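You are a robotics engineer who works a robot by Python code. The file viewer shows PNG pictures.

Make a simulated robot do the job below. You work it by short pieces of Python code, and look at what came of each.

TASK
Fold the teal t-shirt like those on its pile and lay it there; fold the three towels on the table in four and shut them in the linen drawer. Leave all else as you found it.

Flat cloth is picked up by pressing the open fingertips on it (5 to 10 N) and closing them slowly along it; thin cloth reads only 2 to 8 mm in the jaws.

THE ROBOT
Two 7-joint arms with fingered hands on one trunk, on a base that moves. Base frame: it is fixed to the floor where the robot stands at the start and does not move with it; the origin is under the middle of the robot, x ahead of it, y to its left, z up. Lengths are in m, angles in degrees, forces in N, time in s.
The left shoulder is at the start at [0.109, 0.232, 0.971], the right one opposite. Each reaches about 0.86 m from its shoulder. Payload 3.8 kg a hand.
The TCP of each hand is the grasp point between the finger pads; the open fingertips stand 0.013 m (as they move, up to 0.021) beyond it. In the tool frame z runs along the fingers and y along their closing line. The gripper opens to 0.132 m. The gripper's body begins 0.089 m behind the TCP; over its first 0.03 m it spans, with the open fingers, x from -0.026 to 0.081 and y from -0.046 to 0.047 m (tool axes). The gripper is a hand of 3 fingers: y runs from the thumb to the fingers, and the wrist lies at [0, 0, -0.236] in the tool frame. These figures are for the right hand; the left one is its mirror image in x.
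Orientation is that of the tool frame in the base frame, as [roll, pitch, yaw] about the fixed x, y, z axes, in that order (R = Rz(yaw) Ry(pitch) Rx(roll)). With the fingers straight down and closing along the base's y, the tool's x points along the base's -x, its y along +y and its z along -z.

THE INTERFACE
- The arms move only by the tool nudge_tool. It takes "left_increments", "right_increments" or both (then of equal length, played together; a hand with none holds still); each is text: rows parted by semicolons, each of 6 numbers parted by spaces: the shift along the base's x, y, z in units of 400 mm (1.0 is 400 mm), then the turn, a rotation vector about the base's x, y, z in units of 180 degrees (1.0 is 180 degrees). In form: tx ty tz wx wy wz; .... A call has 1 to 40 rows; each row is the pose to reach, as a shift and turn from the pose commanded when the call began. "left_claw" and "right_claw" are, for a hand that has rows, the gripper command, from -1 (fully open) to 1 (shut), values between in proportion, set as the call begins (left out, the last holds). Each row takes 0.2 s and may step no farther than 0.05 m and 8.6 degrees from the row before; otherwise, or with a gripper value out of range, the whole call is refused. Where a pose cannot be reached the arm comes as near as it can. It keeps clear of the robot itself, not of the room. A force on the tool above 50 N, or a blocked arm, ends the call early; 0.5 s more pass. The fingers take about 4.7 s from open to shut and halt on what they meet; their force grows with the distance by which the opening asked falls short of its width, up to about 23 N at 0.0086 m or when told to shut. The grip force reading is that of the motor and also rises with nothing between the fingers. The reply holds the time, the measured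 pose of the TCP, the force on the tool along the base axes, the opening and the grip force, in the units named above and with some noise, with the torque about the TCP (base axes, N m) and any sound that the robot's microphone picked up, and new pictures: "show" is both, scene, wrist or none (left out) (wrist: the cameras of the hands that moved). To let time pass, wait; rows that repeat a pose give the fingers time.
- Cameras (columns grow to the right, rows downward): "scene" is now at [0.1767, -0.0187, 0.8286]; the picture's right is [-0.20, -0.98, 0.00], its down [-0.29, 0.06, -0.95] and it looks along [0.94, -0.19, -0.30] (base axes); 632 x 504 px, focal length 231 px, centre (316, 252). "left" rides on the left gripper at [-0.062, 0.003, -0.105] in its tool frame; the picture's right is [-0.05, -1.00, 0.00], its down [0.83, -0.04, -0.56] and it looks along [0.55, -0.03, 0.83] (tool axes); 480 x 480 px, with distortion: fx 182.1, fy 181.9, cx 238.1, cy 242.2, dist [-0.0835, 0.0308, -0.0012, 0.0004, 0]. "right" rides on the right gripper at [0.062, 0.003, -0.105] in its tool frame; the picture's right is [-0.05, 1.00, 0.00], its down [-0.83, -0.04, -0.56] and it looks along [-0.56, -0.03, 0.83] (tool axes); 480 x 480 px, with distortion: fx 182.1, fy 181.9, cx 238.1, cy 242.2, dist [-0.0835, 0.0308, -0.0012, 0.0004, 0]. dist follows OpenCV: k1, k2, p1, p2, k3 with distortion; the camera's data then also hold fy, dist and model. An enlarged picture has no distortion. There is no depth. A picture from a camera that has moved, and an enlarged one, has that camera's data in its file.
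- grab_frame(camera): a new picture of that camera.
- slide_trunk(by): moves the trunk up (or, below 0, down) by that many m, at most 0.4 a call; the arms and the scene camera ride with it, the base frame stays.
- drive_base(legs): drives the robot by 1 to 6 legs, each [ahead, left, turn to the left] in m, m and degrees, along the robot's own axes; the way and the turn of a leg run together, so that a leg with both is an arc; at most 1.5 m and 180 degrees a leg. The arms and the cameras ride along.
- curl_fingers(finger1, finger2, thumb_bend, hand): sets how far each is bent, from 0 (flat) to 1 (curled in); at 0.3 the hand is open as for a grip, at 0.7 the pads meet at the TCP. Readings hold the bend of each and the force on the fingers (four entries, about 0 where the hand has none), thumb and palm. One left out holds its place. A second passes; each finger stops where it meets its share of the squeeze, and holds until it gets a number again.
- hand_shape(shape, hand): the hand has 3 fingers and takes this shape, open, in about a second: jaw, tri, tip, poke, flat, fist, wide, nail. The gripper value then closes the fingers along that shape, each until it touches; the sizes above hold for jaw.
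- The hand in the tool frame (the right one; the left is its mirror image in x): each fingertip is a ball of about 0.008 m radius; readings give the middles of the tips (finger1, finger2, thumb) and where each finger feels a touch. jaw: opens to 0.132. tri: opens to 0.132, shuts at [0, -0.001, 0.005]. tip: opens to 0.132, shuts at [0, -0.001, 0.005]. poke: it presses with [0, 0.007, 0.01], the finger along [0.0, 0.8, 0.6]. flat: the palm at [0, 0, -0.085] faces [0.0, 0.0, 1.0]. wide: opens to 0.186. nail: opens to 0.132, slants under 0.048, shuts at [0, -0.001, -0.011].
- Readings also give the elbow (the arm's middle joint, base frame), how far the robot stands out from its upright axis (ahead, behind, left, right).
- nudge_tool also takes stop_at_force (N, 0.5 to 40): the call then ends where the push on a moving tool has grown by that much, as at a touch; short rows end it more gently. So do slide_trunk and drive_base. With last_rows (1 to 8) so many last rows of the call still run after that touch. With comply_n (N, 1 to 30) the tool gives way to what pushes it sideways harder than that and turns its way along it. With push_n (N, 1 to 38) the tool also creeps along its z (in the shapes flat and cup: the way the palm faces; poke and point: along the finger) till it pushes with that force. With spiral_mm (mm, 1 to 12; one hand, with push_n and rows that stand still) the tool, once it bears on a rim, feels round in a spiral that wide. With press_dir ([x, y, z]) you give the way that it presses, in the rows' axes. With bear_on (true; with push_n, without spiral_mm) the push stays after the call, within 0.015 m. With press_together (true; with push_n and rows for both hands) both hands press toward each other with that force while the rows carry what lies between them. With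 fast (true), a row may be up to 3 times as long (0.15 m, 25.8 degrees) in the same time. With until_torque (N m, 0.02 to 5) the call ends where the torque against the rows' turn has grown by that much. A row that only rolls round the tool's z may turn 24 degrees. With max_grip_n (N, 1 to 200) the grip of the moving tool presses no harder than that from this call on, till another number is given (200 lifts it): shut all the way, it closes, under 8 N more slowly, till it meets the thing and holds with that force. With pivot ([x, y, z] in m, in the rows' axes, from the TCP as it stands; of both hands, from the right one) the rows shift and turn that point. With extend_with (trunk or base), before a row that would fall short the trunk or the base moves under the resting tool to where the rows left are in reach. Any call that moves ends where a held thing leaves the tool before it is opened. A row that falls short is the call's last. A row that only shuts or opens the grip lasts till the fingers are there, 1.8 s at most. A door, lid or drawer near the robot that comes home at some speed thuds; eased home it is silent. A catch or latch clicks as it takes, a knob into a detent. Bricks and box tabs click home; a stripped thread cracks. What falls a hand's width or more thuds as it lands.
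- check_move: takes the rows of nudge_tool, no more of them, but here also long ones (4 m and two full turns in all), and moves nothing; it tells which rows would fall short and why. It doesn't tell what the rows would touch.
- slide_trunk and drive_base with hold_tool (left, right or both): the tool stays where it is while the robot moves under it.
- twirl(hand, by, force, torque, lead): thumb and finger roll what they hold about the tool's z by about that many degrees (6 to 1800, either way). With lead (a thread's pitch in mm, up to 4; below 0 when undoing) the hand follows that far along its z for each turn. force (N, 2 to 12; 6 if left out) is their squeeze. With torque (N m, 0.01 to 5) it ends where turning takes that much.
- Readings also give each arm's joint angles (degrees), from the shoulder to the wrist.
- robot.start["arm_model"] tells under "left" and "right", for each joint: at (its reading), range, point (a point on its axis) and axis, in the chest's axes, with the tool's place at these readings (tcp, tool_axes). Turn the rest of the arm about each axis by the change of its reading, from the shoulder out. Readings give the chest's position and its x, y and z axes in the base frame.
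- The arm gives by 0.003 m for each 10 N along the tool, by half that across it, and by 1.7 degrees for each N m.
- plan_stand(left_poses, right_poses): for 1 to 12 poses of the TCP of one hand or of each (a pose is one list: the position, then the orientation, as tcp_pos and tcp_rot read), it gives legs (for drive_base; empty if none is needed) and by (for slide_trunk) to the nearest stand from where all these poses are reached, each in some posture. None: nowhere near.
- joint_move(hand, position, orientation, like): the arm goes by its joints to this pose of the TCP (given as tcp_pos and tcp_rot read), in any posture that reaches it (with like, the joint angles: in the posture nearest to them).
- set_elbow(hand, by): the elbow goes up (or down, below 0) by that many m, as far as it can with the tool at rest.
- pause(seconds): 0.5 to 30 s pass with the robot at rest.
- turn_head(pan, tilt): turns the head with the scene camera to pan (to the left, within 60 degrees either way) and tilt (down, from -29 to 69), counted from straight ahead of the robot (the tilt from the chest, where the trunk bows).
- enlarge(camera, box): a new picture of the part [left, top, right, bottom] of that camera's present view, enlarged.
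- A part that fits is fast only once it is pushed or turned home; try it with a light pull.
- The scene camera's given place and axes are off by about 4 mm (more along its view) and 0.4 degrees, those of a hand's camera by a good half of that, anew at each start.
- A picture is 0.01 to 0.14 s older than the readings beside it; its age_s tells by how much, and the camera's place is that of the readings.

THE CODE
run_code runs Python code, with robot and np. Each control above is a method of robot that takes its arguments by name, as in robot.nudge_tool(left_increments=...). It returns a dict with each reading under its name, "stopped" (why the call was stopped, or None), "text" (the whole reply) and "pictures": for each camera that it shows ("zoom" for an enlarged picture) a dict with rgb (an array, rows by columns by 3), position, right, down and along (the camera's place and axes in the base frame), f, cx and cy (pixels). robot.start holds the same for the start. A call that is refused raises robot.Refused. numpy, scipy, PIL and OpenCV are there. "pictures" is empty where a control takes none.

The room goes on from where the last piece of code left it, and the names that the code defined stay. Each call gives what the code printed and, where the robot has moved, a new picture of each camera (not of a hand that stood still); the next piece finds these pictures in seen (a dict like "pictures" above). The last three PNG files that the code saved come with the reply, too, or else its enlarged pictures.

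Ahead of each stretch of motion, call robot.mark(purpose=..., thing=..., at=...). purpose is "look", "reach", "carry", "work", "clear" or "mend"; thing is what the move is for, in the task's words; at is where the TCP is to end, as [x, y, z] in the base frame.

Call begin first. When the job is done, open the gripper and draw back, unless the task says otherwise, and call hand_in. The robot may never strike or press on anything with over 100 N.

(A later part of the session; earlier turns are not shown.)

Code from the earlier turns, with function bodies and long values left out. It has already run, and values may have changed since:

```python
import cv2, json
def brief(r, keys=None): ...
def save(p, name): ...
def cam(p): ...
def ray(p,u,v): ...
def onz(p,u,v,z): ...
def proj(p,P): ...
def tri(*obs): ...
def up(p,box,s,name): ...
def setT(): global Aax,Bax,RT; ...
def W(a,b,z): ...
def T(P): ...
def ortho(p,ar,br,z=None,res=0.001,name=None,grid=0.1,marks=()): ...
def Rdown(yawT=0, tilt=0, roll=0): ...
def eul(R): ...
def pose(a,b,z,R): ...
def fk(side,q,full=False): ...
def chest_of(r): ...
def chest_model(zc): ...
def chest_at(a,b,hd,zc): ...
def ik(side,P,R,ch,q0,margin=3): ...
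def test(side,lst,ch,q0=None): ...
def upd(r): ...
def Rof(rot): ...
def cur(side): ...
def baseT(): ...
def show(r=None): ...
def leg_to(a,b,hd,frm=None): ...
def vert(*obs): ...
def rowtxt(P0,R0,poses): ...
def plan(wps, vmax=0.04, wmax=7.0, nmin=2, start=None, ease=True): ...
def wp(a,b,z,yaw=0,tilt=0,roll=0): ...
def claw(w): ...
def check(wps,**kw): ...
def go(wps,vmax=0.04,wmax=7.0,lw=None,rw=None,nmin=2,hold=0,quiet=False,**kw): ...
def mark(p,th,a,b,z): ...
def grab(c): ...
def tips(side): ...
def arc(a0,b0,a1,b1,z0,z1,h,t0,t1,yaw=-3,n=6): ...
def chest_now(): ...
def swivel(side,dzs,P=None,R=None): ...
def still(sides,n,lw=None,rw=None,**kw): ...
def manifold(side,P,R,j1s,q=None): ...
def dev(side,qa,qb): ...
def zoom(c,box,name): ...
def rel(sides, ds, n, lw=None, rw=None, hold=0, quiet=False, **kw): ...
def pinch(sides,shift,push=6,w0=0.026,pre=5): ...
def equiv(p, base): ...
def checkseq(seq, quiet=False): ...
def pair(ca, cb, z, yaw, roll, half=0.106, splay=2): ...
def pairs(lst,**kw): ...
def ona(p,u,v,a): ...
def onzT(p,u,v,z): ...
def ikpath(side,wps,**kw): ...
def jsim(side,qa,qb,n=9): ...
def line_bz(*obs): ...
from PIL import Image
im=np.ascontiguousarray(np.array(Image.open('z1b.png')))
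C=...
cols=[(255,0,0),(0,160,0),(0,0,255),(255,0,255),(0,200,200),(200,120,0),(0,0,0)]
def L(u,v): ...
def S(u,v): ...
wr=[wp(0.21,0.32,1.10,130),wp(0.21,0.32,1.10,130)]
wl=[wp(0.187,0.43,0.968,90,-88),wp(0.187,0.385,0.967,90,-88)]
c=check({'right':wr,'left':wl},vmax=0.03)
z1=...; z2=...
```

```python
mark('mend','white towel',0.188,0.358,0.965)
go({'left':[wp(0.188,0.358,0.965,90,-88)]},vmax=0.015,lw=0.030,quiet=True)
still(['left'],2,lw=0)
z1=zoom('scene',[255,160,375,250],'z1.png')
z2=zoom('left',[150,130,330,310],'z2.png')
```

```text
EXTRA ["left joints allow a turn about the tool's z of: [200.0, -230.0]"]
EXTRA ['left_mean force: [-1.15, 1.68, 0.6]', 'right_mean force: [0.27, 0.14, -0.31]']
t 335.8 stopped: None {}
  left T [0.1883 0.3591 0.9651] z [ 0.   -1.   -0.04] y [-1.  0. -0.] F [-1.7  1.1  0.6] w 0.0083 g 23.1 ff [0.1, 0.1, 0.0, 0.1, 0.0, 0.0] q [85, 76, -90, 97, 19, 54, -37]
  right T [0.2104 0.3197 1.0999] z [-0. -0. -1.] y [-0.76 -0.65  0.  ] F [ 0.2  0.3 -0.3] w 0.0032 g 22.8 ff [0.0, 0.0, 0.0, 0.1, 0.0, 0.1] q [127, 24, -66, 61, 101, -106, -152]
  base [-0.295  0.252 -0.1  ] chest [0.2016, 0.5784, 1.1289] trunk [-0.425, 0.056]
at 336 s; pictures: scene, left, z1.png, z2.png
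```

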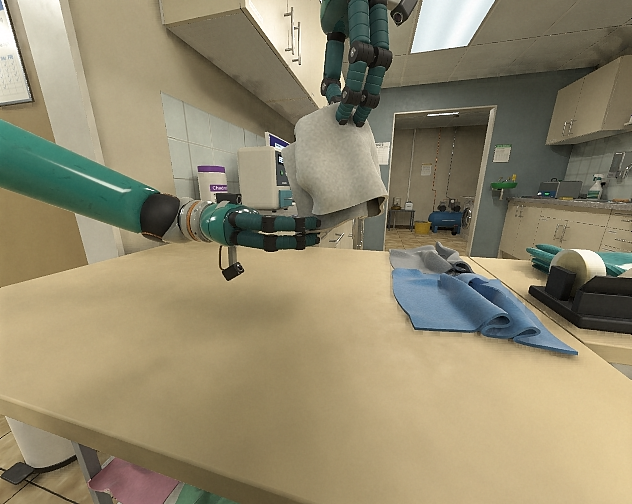

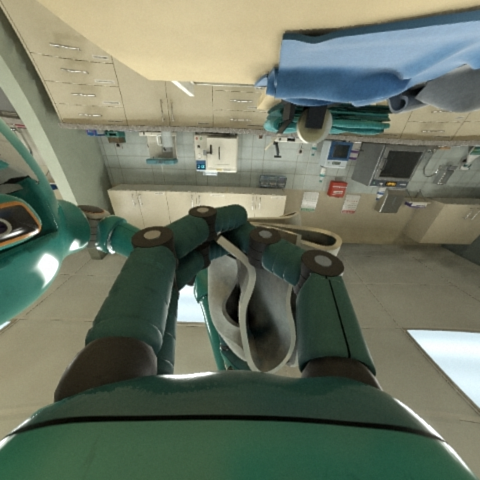

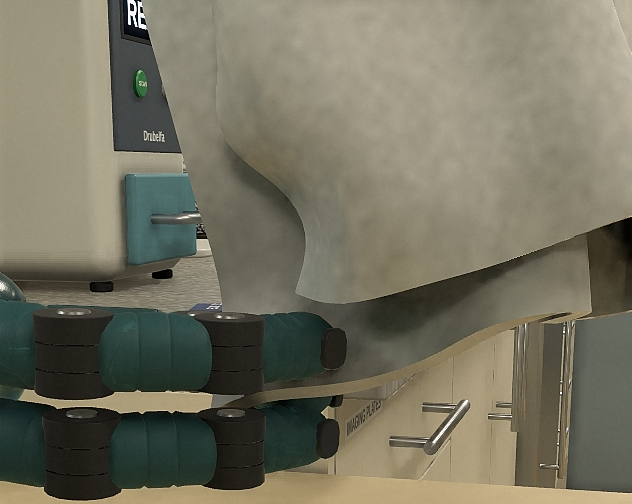

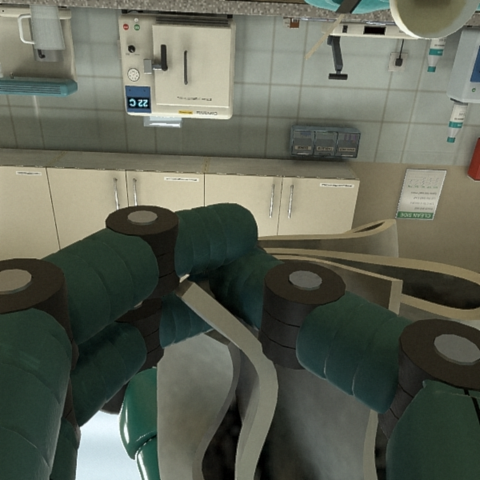

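```python
wl=[wp(0.188,0.365,0.99,90,-88),wp(0.188,0.38,1.04,90,-85),wp(0.19,0.42,1.14,90,-78),wp(0.19,0.42,1.27,90,-65)]
wr=[wp(0.21,0.318,1.10,112,0),wp(0.21,0.29,1.10,100,15),wp(0.21,0.25,1.08,90,40),wp(0.20,0.23,1.04,90,70)]
ikpath('left',wl); ikpath('right',wr)
c=check({'right':wr,'left':wl},wmax=6)
if 'every row' in c['text']:
    mark('mend','white towel',0.19,0.42,1.27)
    go({'right':wr,'left':wl},wmax=6,rw=0.04,hold=2)
    z1=zoom('scene',[130,0,430,330],'z1.png')
    z2=zoom('right',[90,90,390,390],'z2.png')
    Image.open('z2.png').rotate(180).resize((960,960),Image.LANCZOS).save('z2r.png')
```

```text
([87, 78, -90, 98, 19, 54, -35], np.float64(0.0))
   ([103, 90, -91, 101, 10, 57, -13], np.float64(0.0))
   ([123, 92, -89, 94, -6, 66, 17], np.float64(0.0))
   ([131, 88, -88, 86, -12, 73, 28], np.float64(0.0))
   ([127, 24, -66, 61, 102, -106, -149], np.float64(0.0))
   ([125, 28, -65, 66, 104, -103, -130], np.float64(0.0))
   ([113, 44, -56, 83, 109, -90, -118], np.float64(0.0))
   ([94, 57, -46, 98, 112, -71, -119], np.float64(0.0))
   ([72, 58, -35, 103, 120, -56, -134], np.float64(0.0))
   ([69, 57, -33, 103, 122, -55, -138], np.float64(0.0))
16 rows: every row is in reach
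left fingertips at the last pose, as now bent (base frame): [[0.69, 0.568, 1.258], [0.681, 0.559, 1.279], [0.693, 0.564, 1.27]]
right fingertips at the last pose, as now bent (base frame): [[0.623, 0.388, 1.027], [0.627, 0.395, 1.049], [0.641, 0.383, 1.039]]
EXTRA ['left_mean force: [-1.5, 0.94, -0.37]', 'right_mean force: [2.45, -0.9, 1.08]', "left joints allow a turn about the tool's z of: [240.0, -160.0]", "right joints allow a turn about the tool's z of: [340.0, -40.0]"]
t 340.6 stopped: None {}
  left T [0.1899 0.4197 1.2699] z [ 0.01 -0.91 -0.42] y [-1. -0. -0.] F [-1.7  0.3 -0.6] w 0.0 g 23.1 ff [0.0, 0.1, 0.0, 0.0, 0.0, 0.0] q [132, 88, -88, 86, -11, 73, 28]
  right T [0.1996 0.2303 1.0394] z [ 0.    0.94 -0.34] y [-1.    0.01  0.  ] F [ 2.6 -0.1  1.1] w 0.0405 g 0.0 ff [0.0, 0.1, 0.1, 0.0, 0.0, 0.1] q [70, 59, -35, 104, 124, -53, -138]
  base [-0.295  0.252 -0.1  ] chest [0.2016, 0.5785, 1.1289] trunk [-0.425, 0.056]
at 341 s; pictures: scene, right, left, z1.png, z2.png, z2r.png
```

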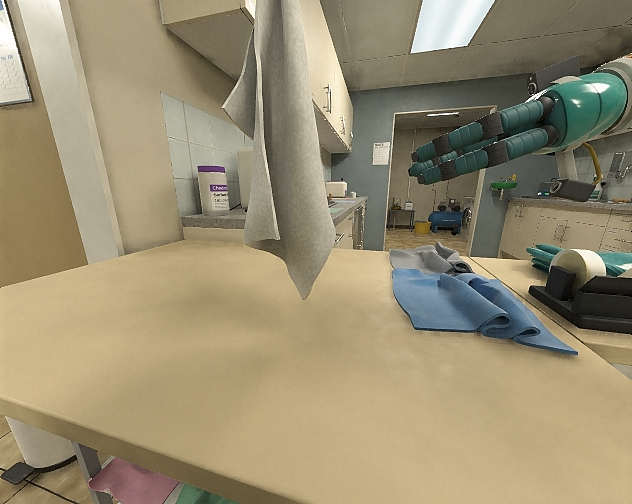

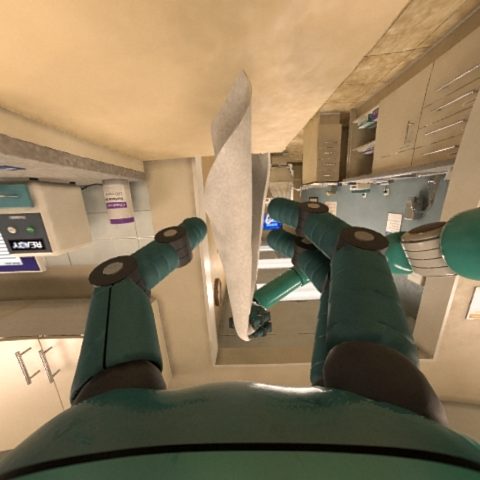

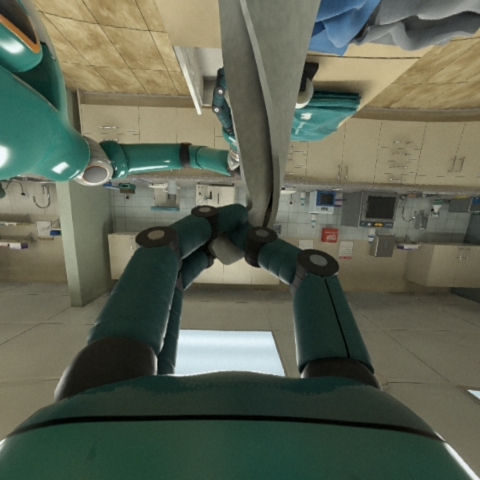

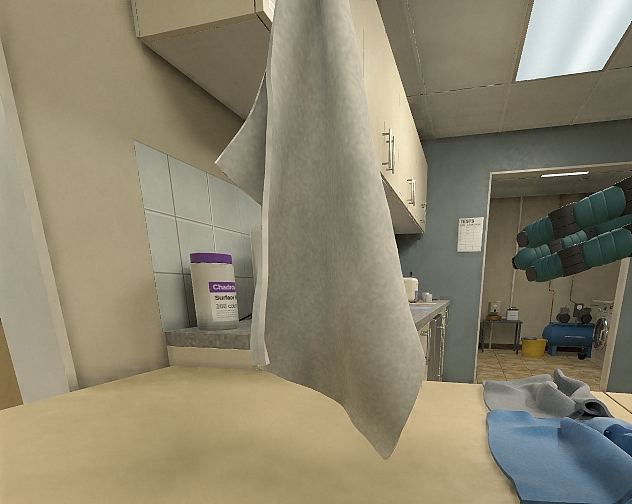

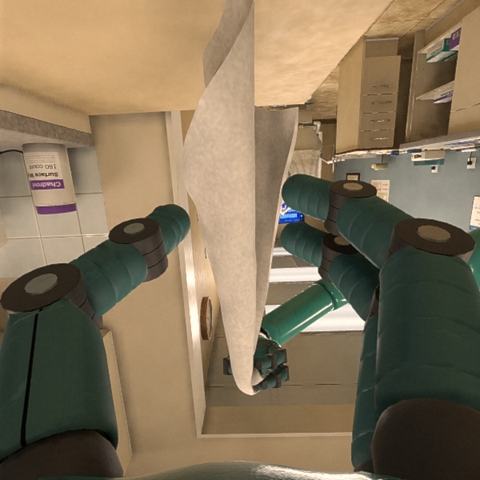

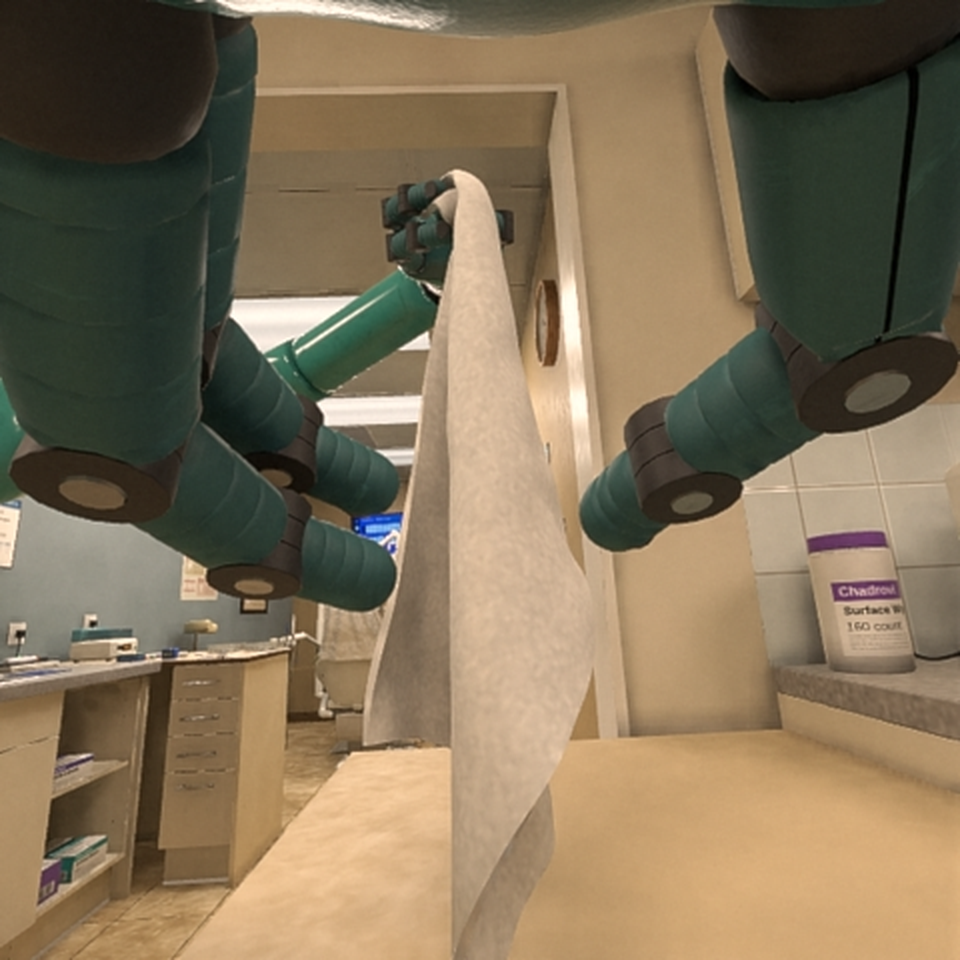

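```python
for wl in ([wp(0.21,0.44,1.24,90,10,-15)],[wp(0.21,0.44,1.24,130,0,-10)],[wp(0.21,0.44,1.24,180,-20,0)]):
    ikpath('left',wl); c=check({'left':wl})
print(onzT(z1,216,162,1.06), ona(z1,216,162,0.20), ona(z1,216,162,0.22))
```

```text
([133, 88, -89, 86, -14, 74, 29], np.float64(0.0))
   ([143, 82, -92, 83, -32, 82, 39], np.float64(0.0))
   ([151, 75, -97, 82, -47, 90, 45], np.float64(0.0))
   ([157, 66, -102, 84, -59, 97, 49], np.float64(0.0))
   ([158, 62, -104, 85, -64, 100, 50], np.float64(0.0))
12 rows: every row is in reach
left fingertips at the last pose, as now bent (base frame): [[0.721, 0.588, 1.239], [0.709, 0.567, 1.232], [0.718, 0.576, 1.239]]
   ([133, 88, -89, 87, -14, 73, 31], np.float64(0.0))
   ([145, 85, -94, 87, -32, 77, 51], np.float64(0.0))
   ([153, 77, -100, 85, -45, 86, 68], np.float64(0.0))
   ([158, 65, -106, 80, -53, 97, 79], np.float64(0.0))
   ([159, 59, -109, 77, -56, 102, 83], np.float64(0.0))
12 rows: every row is in reach
left fingertips at the last pose, as now bent (base frame): [[0.713, 0.587, 1.237], [0.716, 0.563, 1.234], [0.718, 0.576, 1.239]]
   ([133, 89, -89, 88, -13, 71, 31], np.float64(0.0))
   ([142, 93, -93, 96, -29, 64, 58], np.float64(0.0))
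   ([151, 91, -98, 101, -46, 65, 88], np.float64(0.0))
   ([159, 84, -102, 100, -57, 73, 114], np.float64(0.0))
   ([163, 74, -108, 95, -60, 83, 133], np.float64(0.0))
   ([163, 69, -110, 91, -60, 88, 139], np.float64(0.0))
15 rows: every row is in reach
left fingertips at the last pose, as now bent (base frame): [[0.707, 0.579, 1.233], [0.727, 0.566, 1.239], [0.718, 0.577, 1.239]]
[0.02837801 0.37031059 1.06      ] [0.2        0.49454167 1.12146612] [0.22       0.50901896 1.12862909]
at 346 s; pictures: scene
```

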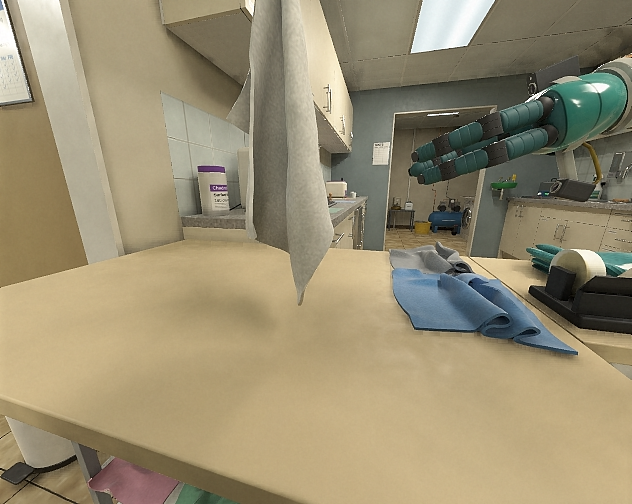

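```python
mark('mend','white towel',0.21,0.44,1.25)
go({'left':[wp(0.21,0.44,1.25,90,10,-15)]},hold=2)
robot.pause(seconds=1.0)
z0=zoom('left',[170,150,320,300],'z0.png')
z1=zoom('scene',[130,0,430,330],'z1.png')
z2=zoom('right',[90,90,390,390],'z2.png')
Image.open('z2.png').rotate(180).resize((720,720),Image.LANCZOS).save('z2.png')
```

```text
EXTRA ['left_mean force: [0.4, -0.06, 0.14]', 'right_mean force: [2.39, -0.91, 1.06]', "left joints allow a turn about the tool's z of: [220.0, -120.0]"]
t 348.6 stopped: None {}
  left T [0.2099 0.4399 1.2502] z [ 0.25  0.18 -0.95] y [-0.97 -0.01 -0.25] F [ 0.5 -0.   0.3] w 0.0 g 22.1 ff [0.0, 0.0, 0.1, 0.1, 0.1, 0.0] q [159, 61, -104, 82, -63, 102, 49]
  right T [0.1998 0.2303 1.0393] z [ 0.    0.94 -0.34] y [-1.    0.01  0.  ] F [2.7 0.1 1. ] w 0.0405 g 0.2 ff [0.1, 0.0, 0.0, 0.0, 0.0, 0.0] q [70, 59, -35, 104, 124, -53, -138]
  base [-0.295  0.252 -0.1  ] chest [0.2017, 0.5783, 1.1289] trunk [-0.425, 0.056]
at 350 s; pictures: scene, left, z0.png, z1.png, z2.png
```

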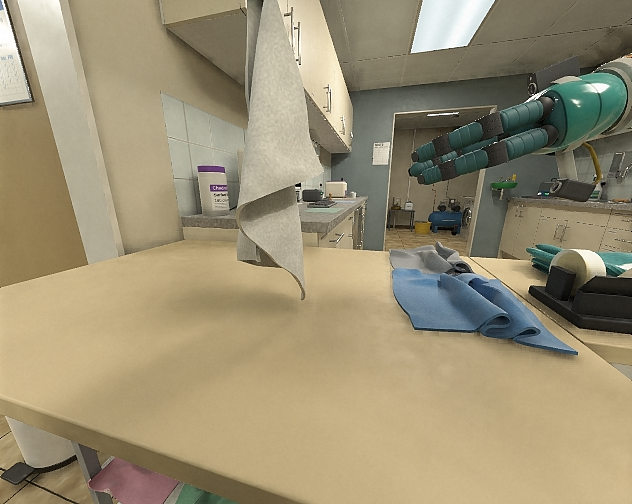

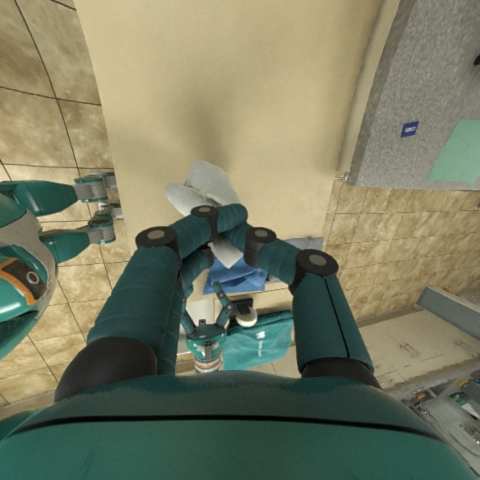

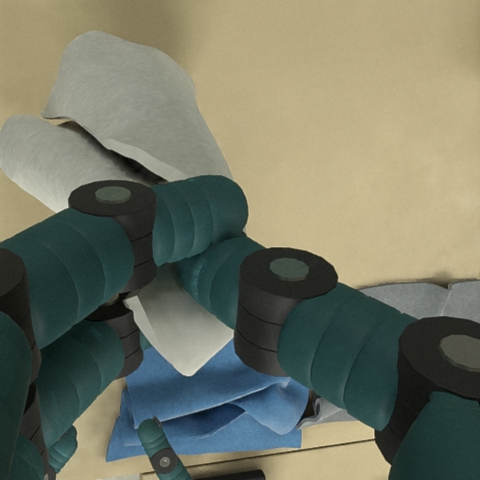

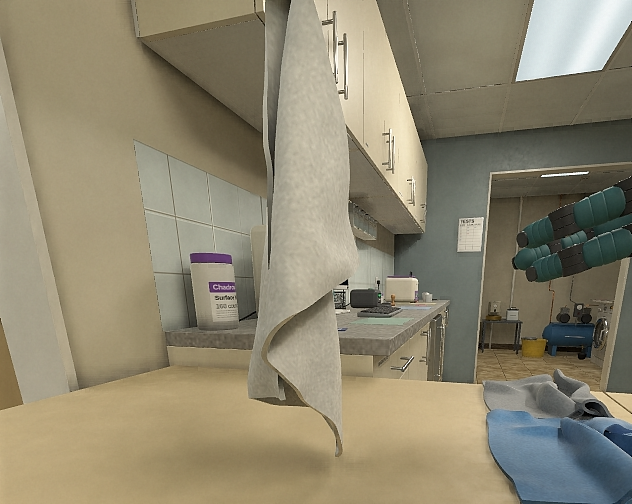

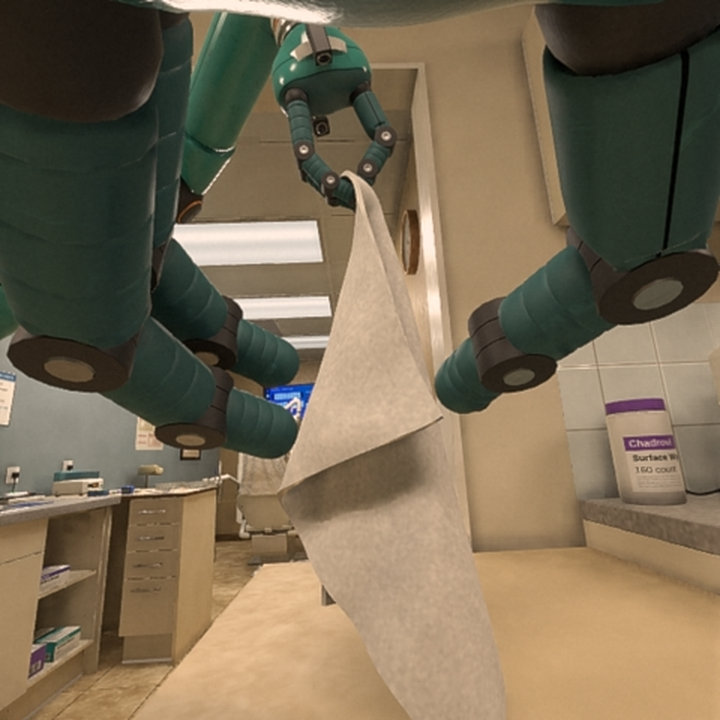

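```python
zs=zoom('scene',[270,110,350,210],'zs.png')
def Rr(u,v): return (z2,479.5-u*2/3,479.5-v*2/3)
im=np.ascontiguousarray(np.array(Image.open('zs.png')))
for (u,v),c in zip([(442,418),(400,438),(350,458),(282,490),(415,340)],cols):
    o,d=ray(*Rr(u,v)); P=np.array([o+d*t for t in np.arange(0.2,0.36,0.005)]); uv=proj(zs,P)
    for q in uv: cv2.circle(im,(int(q[0]),int(q[1])),1,c,-1)
Image.fromarray(im).save('zs.png')
X,e=tri(Rr(442,418),(z0,190,377)); print(T(X),e)
X,e=tri(Rr(442,418),(z1,357,258)); print(T(X),e)
X,e=tri(Rr(282,490),(z1,263,355)); print(T(X),e)
```

```text
[0.24537679 0.28183031 1.03599524] [0.0135, 0.0135]
[0.25470137 0.38477068 1.04210037] [0.0032, 0.0032]
[0.13968376 0.42641687 0.98116072] [0.0148, 0.0148]
at 353 s; pictures: zs.png
```

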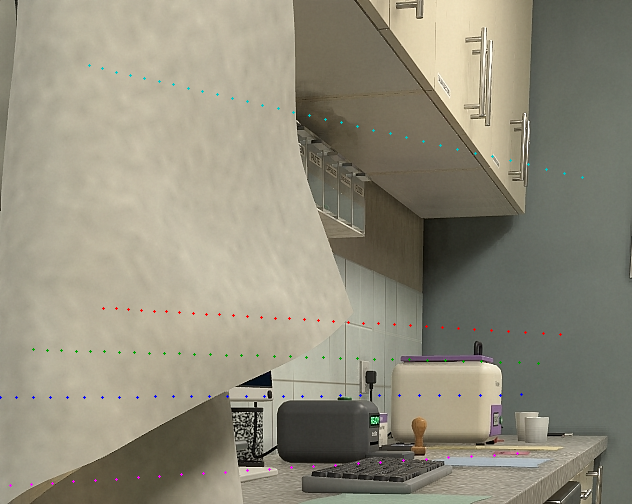

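```python
for r_,s_ in [((442,418),(350,322)),((400,438),(295,358)),((350,458),(215,397)),((282,490),(15,484)),((415,340),(296,113))]:
    X,e=tri(Rr(*r_),(zs,*s_)); print(T(X).round(3),e)
zs2=zoom('scene',[270,110,350,210],'zs2.png'); z2b=zoom('right',[90,90,390,390],'z2.png')
Image.open('z2.png').rotate(180).resize((720,720),Image.LANCZOS).save('z2.png')
```

```text
[0.251 0.368 1.038] [0.0, 0.0]
[0.225 0.377 1.027] [0.0001, 0.0001]
[0.193 0.389 1.016] [0.0, 0.0]
[0.143 0.419 0.996] [0.0002, 0.0002]
[0.241 0.381 1.092] [0.0001, 0.0001]
at 353 s; pictures: zs2.png, z2.png
```

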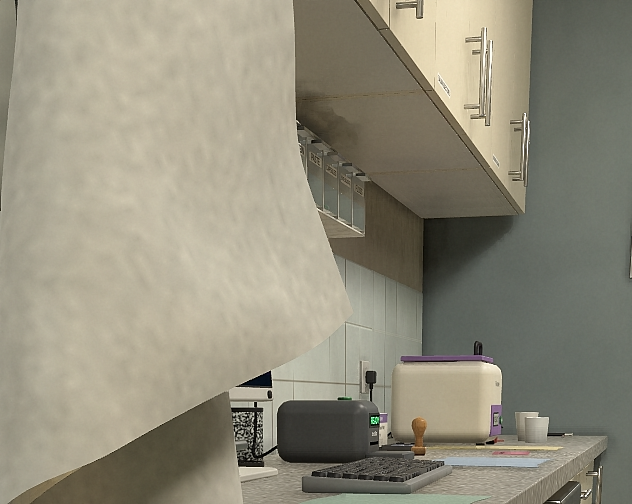

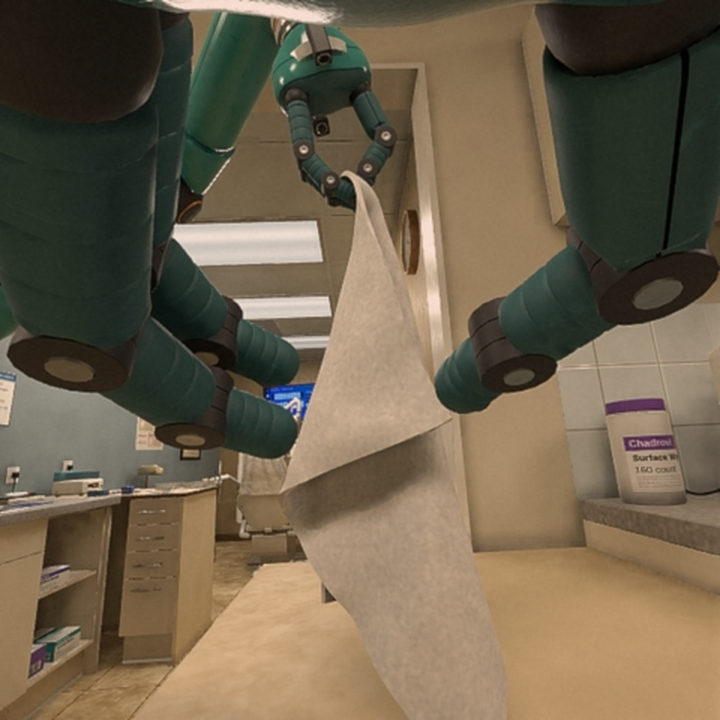

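```python
wl=[wp(0.24,0.43,1.25,20,10,-15)]; wr=[wp(0.19,0.325,1.065,90,70)]
c=check({'right':wr,'left':wl},wmax=5)
if 'every row' in c['text']:
    mark('mend','white towel',0.19,0.325,1.065)
    go({'right':wr,'left':wl},wmax=5,rw=0.04,hold=3)
    z1=zoom('scene',[230,60,390,230],'z1.png')
    z2=zoom('right',[140,120,340,320],'z2.png')
    Image.open('z2.png').rotate(180).resize((720,720),Image.LANCZOS).save('z2.png')
```

```text
15 rows: every row is in reach
left fingertips at the last pose, as now bent (base frame): [[0.754, 0.556, 1.249], [0.731, 0.56, 1.242], [0.741, 0.556, 1.25]]
right fingertips at the last pose, as now bent (base frame): [[0.63, 0.487, 1.052], [0.633, 0.494, 1.075], [0.685, 0.469, 1.064]]
EXTRA ['left_mean force: [-0.61, 0.04, -0.14]', 'right_mean force: [2.34, -0.91, 1.01]', "left joints allow a turn about the tool's z of: [150.0, -210.0]", "right joints allow a turn about the tool's z of: [330.0, -50.0]"]
t 357.1 stopped: None {}
  left T [0.24   0.4303 1.2494] z [ 0.25 -0.18 -0.95] y [-0.32  0.91 -0.26] F [-0.3 -0.1 -0.2] w 0.0 g 22.7 ff [0.0, 0.0, 0.0, 0.1, 0.0, 0.0] q [147, 67, -90, 77, -60, 95, -24]
  right T [0.1901 0.3249 1.0651] z [-0.    0.94 -0.34] y [-1. -0. -0.] F [ 2.5 -0.1  1.2] w 0.0405 g 0.0 ff [0.1, 0.1, 0.0, 0.0, 0.0, 0.0] q [82, 50, -44, 104, 114, -45, -125]
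  base [-0.295  0.252 -0.1  ] chest [0.2018, 0.5784, 1.1281] trunk [-0.425, 0.056]
at 358 s; pictures: scene, right, left, z1.png, z2.png
```

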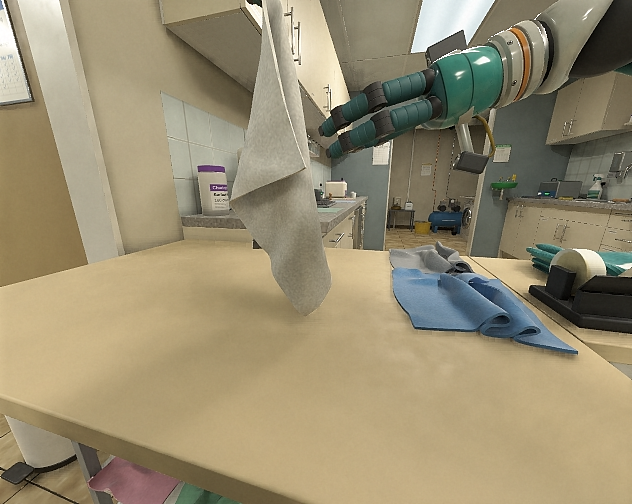

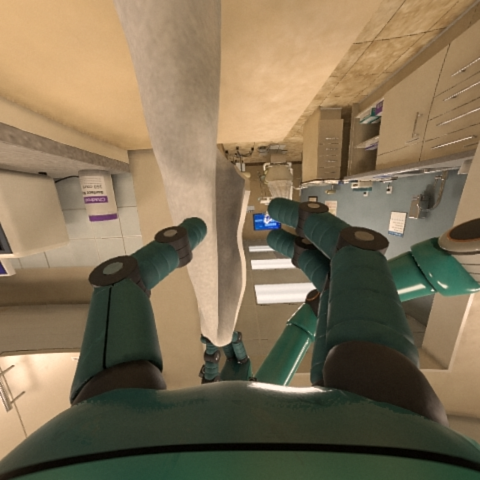

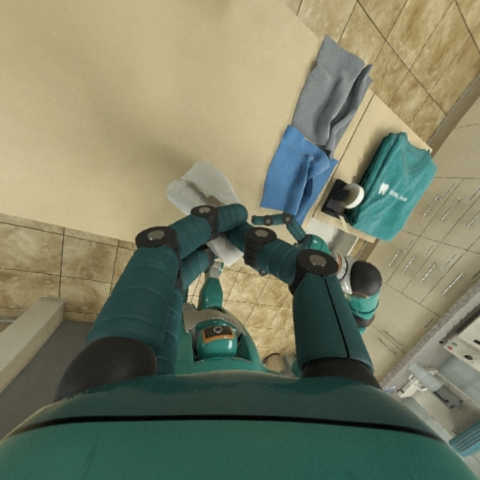

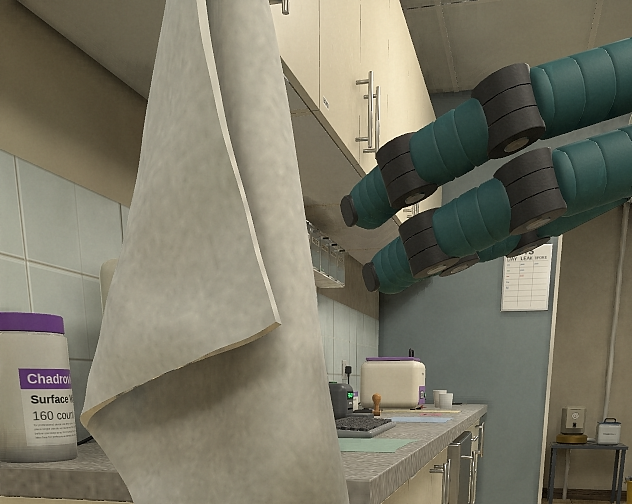

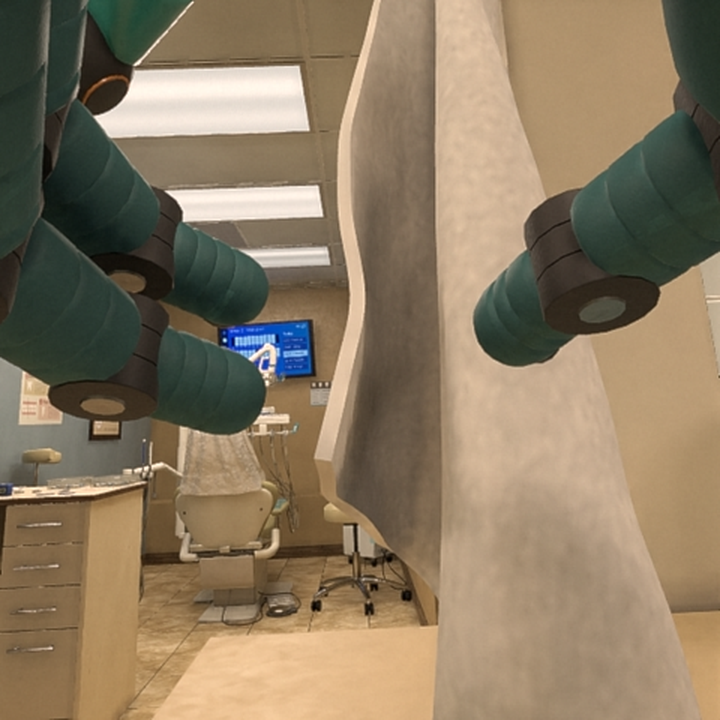

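```python
for r_,s_ in [((323,458),(279,323)),((355,310),(250,225)),((385,560),(170,372)),((438,350),(300,220))]:
    X,e=tri(Rr(*r_),(z1,*s_)); print(T(X).round(3),e)
```

```text
[0.178 0.373 1.037] [0.0006, 0.0006]
[0.188 0.388 1.077] [0.0006, 0.0006]
[0.193 0.428 1.01 ] [0.0092, 0.0092]
[0.208 0.373 1.072] [0.0094, 0.0094]
at 358 s; pictures: none, as the robot has not moved
```

```python
mark('mend','white towel',0.180,0.400,1.047)
go({'right':[wp(0.178,0.365,1.056,90,70),wp(0.180,0.400,1.047,90,70)]},vmax=0.02,rw=0.028,quiet=True)
z2=zoom('right',[140,120,340,320],'z2.png')
Image.open('z2.png').rotate(180).resize((720,720),Image.LANCZOS).save('z2.png')
z1=zoom('scene',[230,90,390,230],'z1.png')
```

```text
EXTRA ["right joints allow a turn about the tool's z of: [330.0, -50.0]"]
at 360 s; pictures: scene, right, z2.png, z1.png
```

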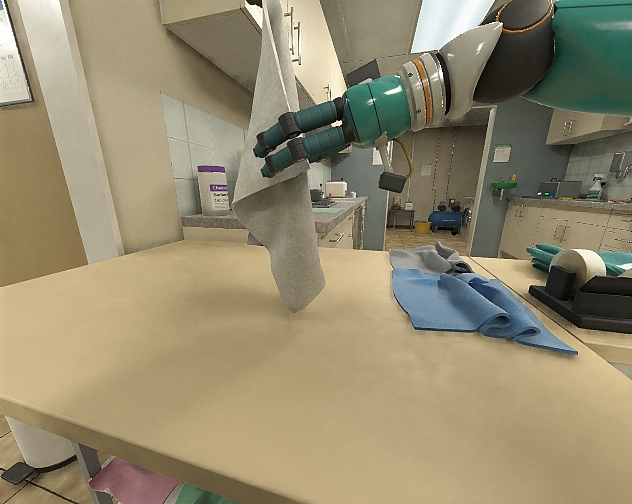

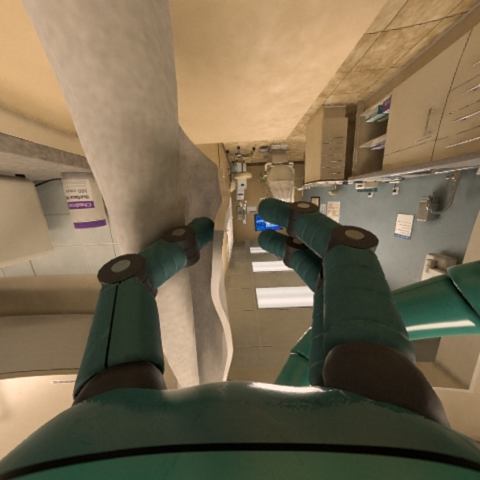

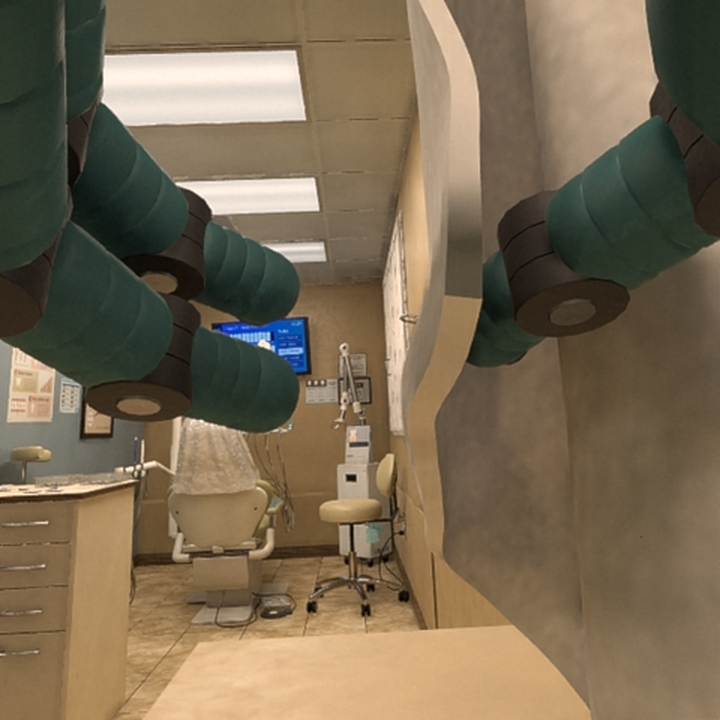

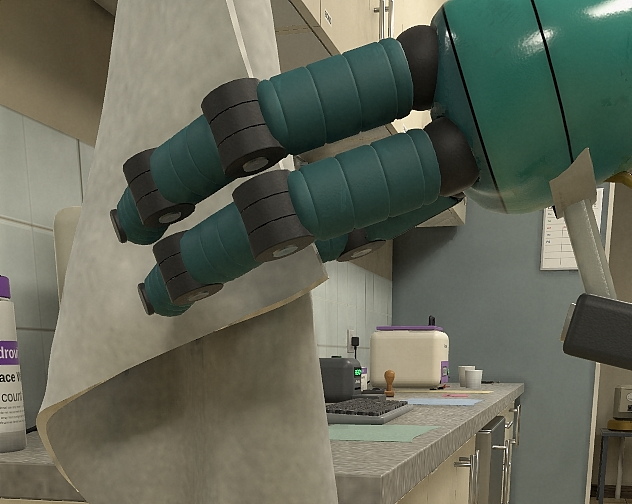

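```python
still(['right'],2,rw=0)
def P2(ca,cb,z,roll,half=0.1025,splay=0,da=0.0):
    # both hands side by side along b, closing along a; roll>0: fingertips point away from the robot
    return {'left':wp(ca+da,cb+half,z,90,-splay,-roll),'right':wp(ca-da,cb-half,z,90,splay,-roll)}
def P2s(lst,**kw):
    ps_=[P2(*x,**kw) for x in lst]; return {s:[p[s] for p in ps_] for s in('left','right')}
CB=0.39; E=0.16
e=P2(E-0.015,CB,1.205,18)
wl=[wp(0.22,0.45,1.24,42,8,-15),wp(0.185,0.475,1.22,68,4,-17),e['left']]
wr=[wp(0.175,0.36,1.08,90,52,-4),wp(0.16,0.31,1.14,90,25,-12),e['right']]
ikpath('left',wl); ikpath('right',wr)
c=check({'right':wr,'left':wl},wmax=6)
```

```text
EXTRA ['left_mean force: [-0.4, 0.25, -0.16]', 'right_mean force: [2.4, -0.91, 1.04]']
t 365.3 stopped: None {}
  left T [0.2399 0.4303 1.2496] z [ 0.25 -0.18 -0.95] y [-0.32  0.91 -0.26] F [-0.4  0.  -0.3] w 0.0 g 22.5 ff [0.1, 0.1, 0.0, 0.0, 0.1, 0.0] q [147, 68, -90, 77, -60, 95, -24]
  right T [0.1796 0.3997 1.0473] z [ 0.    0.94 -0.34] y [-1.  0.  0.] F [2.5 0.1 1.2] w 0.0 g 23.7 ff [0.0, 0.0, 0.1, 0.0, 0.1, 0.1] q [86, 42, -52, 102, 104, -38, -116]
  base [-0.295  0.252 -0.1  ] chest [0.2017, 0.5782, 1.1286] trunk [-0.425, 0.056]
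   ([147, 68, -90, 78, -60, 95, -20], np.float64(0.0))
   ([151, 73, -94, 87, -62, 94, 5], np.float64(0.0))
   ([155, 80, -97, 100, -63, 93, 33], np.float64(0.0))
   ([158, 85, -99, 109, -64, 94, 55], np.float64(0.0))
   ([158, 85, -99, 109, -64, 94, 55], np.float64(0.0))
   ([89, 43, -53, 103, 103, -41, -113], np.float64(0.0))
   ([106, 49, -57, 104, 103, -59, -103], np.float64(0.0))
   ([124, 48, -61, 100, 104, -81, -98], np.float64(0.0))
   ([139, 40, -67, 90, 106, -101, -97], np.float64(0.0))
   ([141, 39, -68, 87, 106, -104, -97], np.float64(0.0))
13 rows: every row is in reach
left fingertips at the last pose, as now bent (base frame): [[0.68, 0.66, 1.202], [0.668, 0.639, 1.199], [0.677, 0.648, 1.206]]
right fingertips at the last pose, as now bent (base frame): [[0.594, 0.448, 1.197], [0.603, 0.47, 1.198], [0.612, 0.453, 1.203]]
at 365 s; pictures: scene, right
```

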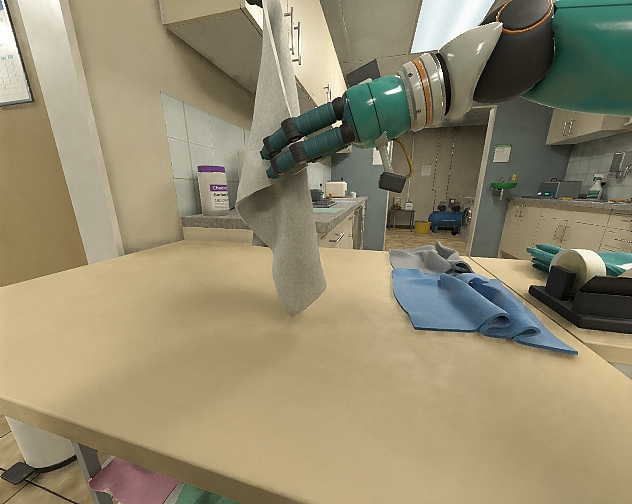

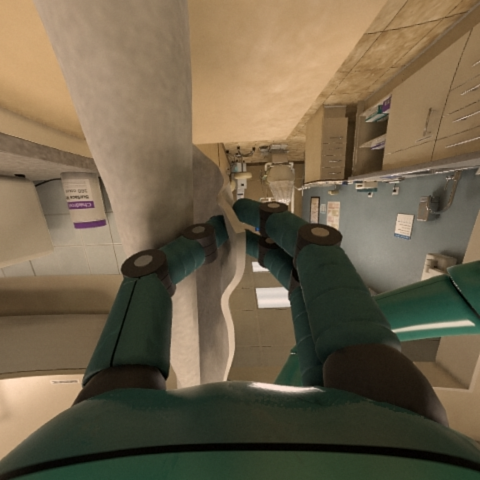

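```python
mark('mend','white towel',E-0.015,CB-0.1,1.205)
go({'right':wr,'left':wl},wmax=6,hold=2)
pl=grab('left'); pr=grab('right'); ps=grab('scene')
for u,v in [(0,0)]: pass
```

```text
EXTRA ['left_mean force: [-0.32, -0.4, 0.14]', 'right_mean force: [0.6, 0.34, -0.22]', "left joints allow a turn about the tool's z of: [230.0, -120.0]", "right joints allow a turn about the tool's z of: [280.0, -70.0]"]
t 368.6 stopped: None {}
  left T [0.1453 0.4928 1.2054] z [ 0.31  0.01 -0.95] y [-0.95  0.   -0.31] F [-0.  -0.4  0.4] w 0.0 g 23.2 ff [0.1, 0.0, 0.1, 0.0, 0.0, 0.1] q [153, 85, -91, 109, -65, 97, 56]
  right T [0.1447 0.288  1.2052] z [ 0.31  0.   -0.95] y [-0.95 -0.   -0.31] F [ 0.5  0.4 -0.2] w 0.0 g 23.1 ff [0.0, 0.1, 0.0, 0.0, 0.1, 0.0] q [142, 39, -69, 87, 106, -103, -97]
  base [-0.295  0.252 -0.1  ] chest [0.202, 0.5781, 1.1282] trunk [-0.425, 0.056]
at 369 s; pictures: scene, right, left
```

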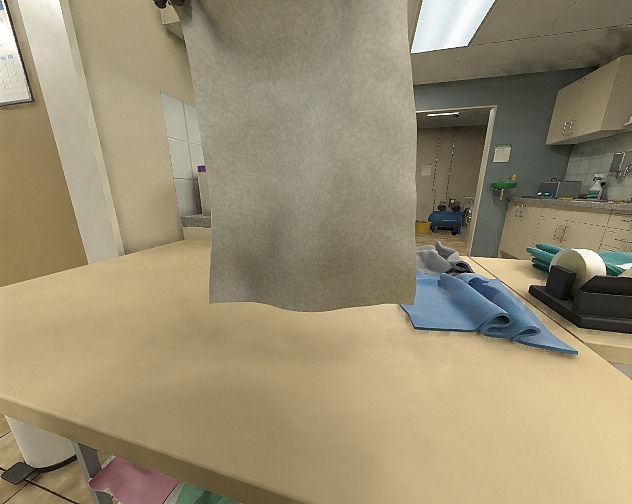

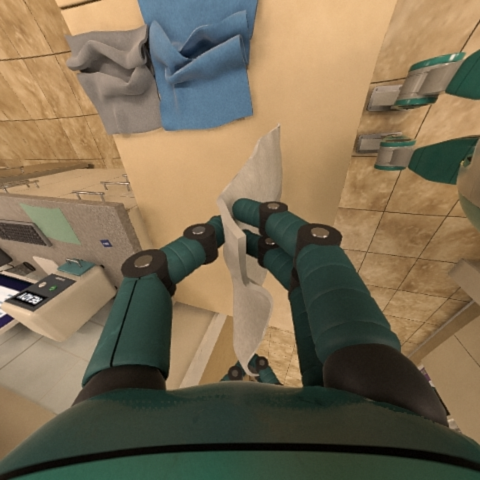

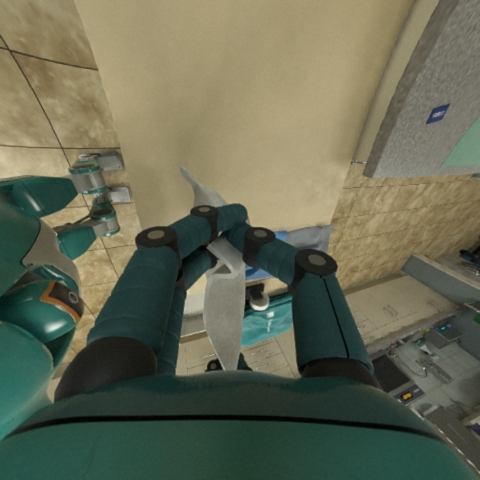

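```python
X,e=tri((pl,181,167),(ps,210,302)); print('L',T(X).round(3),e)
X,e=tri((pr,280,125),(ps,415,304)); print('R',T(X).round(3),e)
print(ona(ps,310,311,0.15))
z1=zoom('left',[150,140,330,380],'z1.png'); z2=zoom('right',[160,110,340,380],'z2.png')
```

```text
L [0.124 0.474 0.877] [0.0009, 0.0009]
R [0.158 0.23  0.889] [0.0006, 0.0006]
[0.15       0.35078261 0.86763677]
at 372 s; pictures: z1.png, z2.png
```

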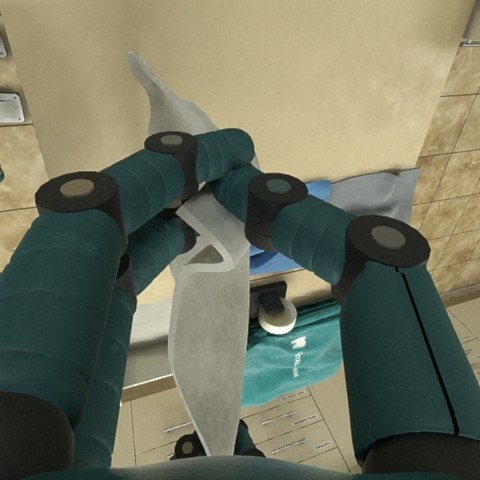

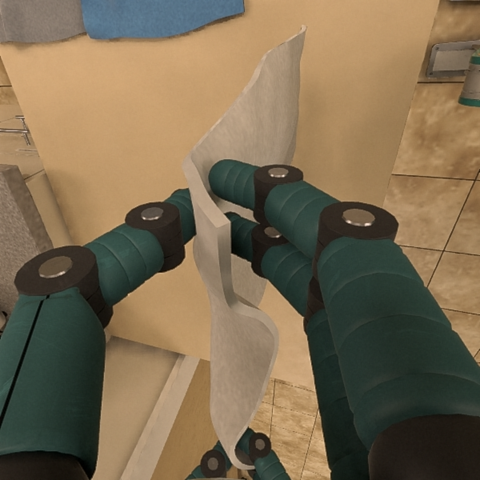

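```python
CB=0.40
def PW(ca,z,roll,ph=0,half=0.104,lt=12,d=0.013):
    # ph: 0 hanging, 90 top layer lying toward the robot
    da=d*np.sin(np.radians(ph)); dz=-d*np.cos(np.radians(ph))
    return {'left':wp(ca,CB+half,z,90,lt,-roll),'right':wp(ca+da,CB-half,z+dz,90,0,-roll)}
def seq(ps_): return {s:[p[s] for p in ps_] for s in('left','right')}
w=seq([PW(E-0.01,1.165,15)])
c=check(w)
allw=seq([PW(E-0.01,1.165,15),PW(E+0.005,1.143,15),PW(E+0.055,1.11,15),PW(E+0.12,1.05,15),PW(E+0.187,0.985,18),PW(E+0.145,0.955,22,30),PW(E+0.085,0.90,30,60),PW(E+0.032,0.85,38,90)])
c2=check(allw)
if 'every row' in c['text']:
    mark('work','white towel',E-0.01,CB-0.1,1.15)
    go(w,vmax=0.015,wmax=4,hold=3)
    pl=grab('left'); pr=grab('right'); ps=grab('scene')
```

```text
2 rows: every row is in reach
left fingertips at the last pose, as now bent (base frame): [[0.688, 0.669, 1.164], [0.679, 0.648, 1.157], [0.684, 0.657, 1.165]]
right fingertips at the last pose, as now bent (base frame): [[0.602, 0.453, 1.144], [0.611, 0.475, 1.145], [0.62, 0.459, 1.15]]
16 rows: every row is in reach
left fingertips at the last pose, as now bent (base frame): [[0.727, 0.653, 0.849], [0.721, 0.631, 0.842], [0.723, 0.642, 0.85]]
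right fingertips at the last pose, as now bent (base frame): [[0.656, 0.432, 0.841], [0.665, 0.454, 0.843], [0.671, 0.439, 0.852]]
EXTRA ['left_mean force: [0.47, 0.22, 0.31]', 'right_mean force: [0.36, 0.44, -0.13]', "left joints allow a turn about the tool's z of: [230.0, -110.0]", "right joints allow a turn about the tool's z of: [280.0, -70.0]"]
t 373.8 stopped: None {}
  left T [0.1501 0.5035 1.1649] z [ 0.26  0.2  -0.95] y [-0.97  0.   -0.26] F [0.4 0.5 0.3] w 0.0 g 22.8 ff [0.1, 0.1, 0.0, 0.0, 0.0, 0.1] q [150, 80, -95, 112, -71, 101, 60]
  right T [0.1505 0.2959 1.1513] z [ 0.26  0.   -0.97] y [-0.97 -0.   -0.26] F [ 0.1  0.5 -0.1] w 0.0 g 23.0 ff [0.0, 0.0, 0.0, 0.1, 0.0, 0.1] q [136, 38, -70, 91, 104, -100, -95]
  base [-0.295  0.252 -0.1  ] chest [0.2018, 0.5781, 1.1283] trunk [-0.425, 0.056]
at 374 s; pictures: scene, right, left
```

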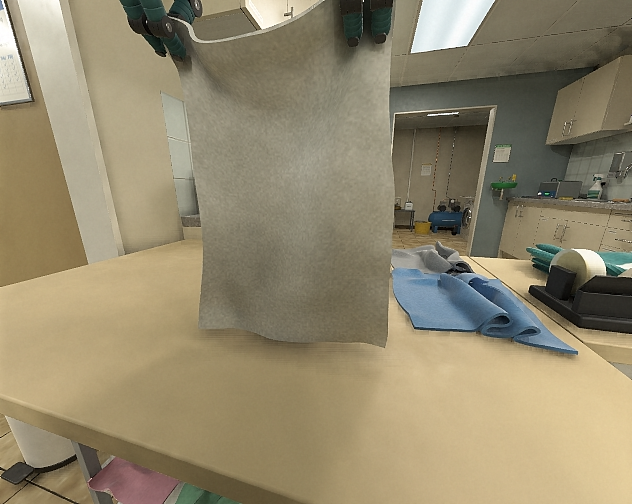

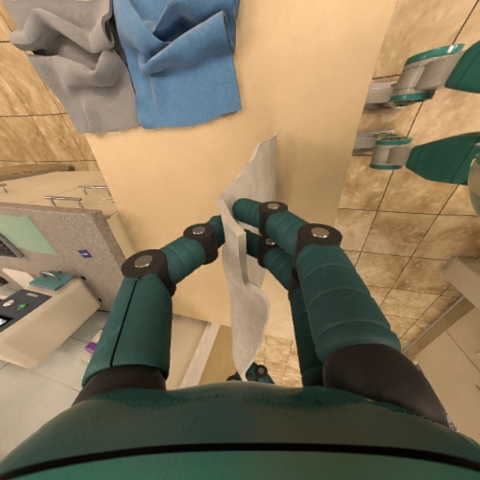

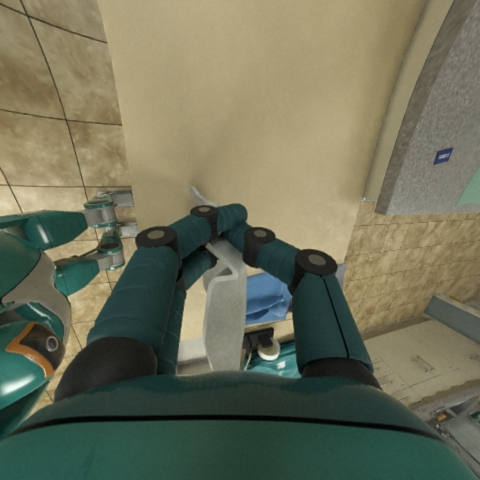

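```python
X,e=tri((pl,190,186),(ps,199,328)); print('L',T(X).round(3),e)
X,e=tri((pr,275,133),(ps,386,347)); print('R',T(X).round(3),e)
for u,v in [(170,15),(200,42),(260,30),(322,0),(180,75),(390,50),(393,0)]: print((u,v),ona(ps,u,v,0.148).round(3))
z1=zoom('scene',[120,0,420,120],'z1.png')
```

```text
L [0.13  0.504 0.831] [0.0001, 0.0001]
R [0.159 0.255 0.827] [0.0013, 0.0013]
(170, 15) [0.148 0.499 1.189]
(200, 42) [0.148 0.467 1.162]
(260, 30) [0.148 0.398 1.162]
(322, 0) [0.148 0.337 1.176]
(180, 75) [0.148 0.497 1.136]
(390, 50) [0.148 0.276 1.131]
(393, 0) [0.148 0.276 1.166]
at 374 s; pictures: z1.png
```

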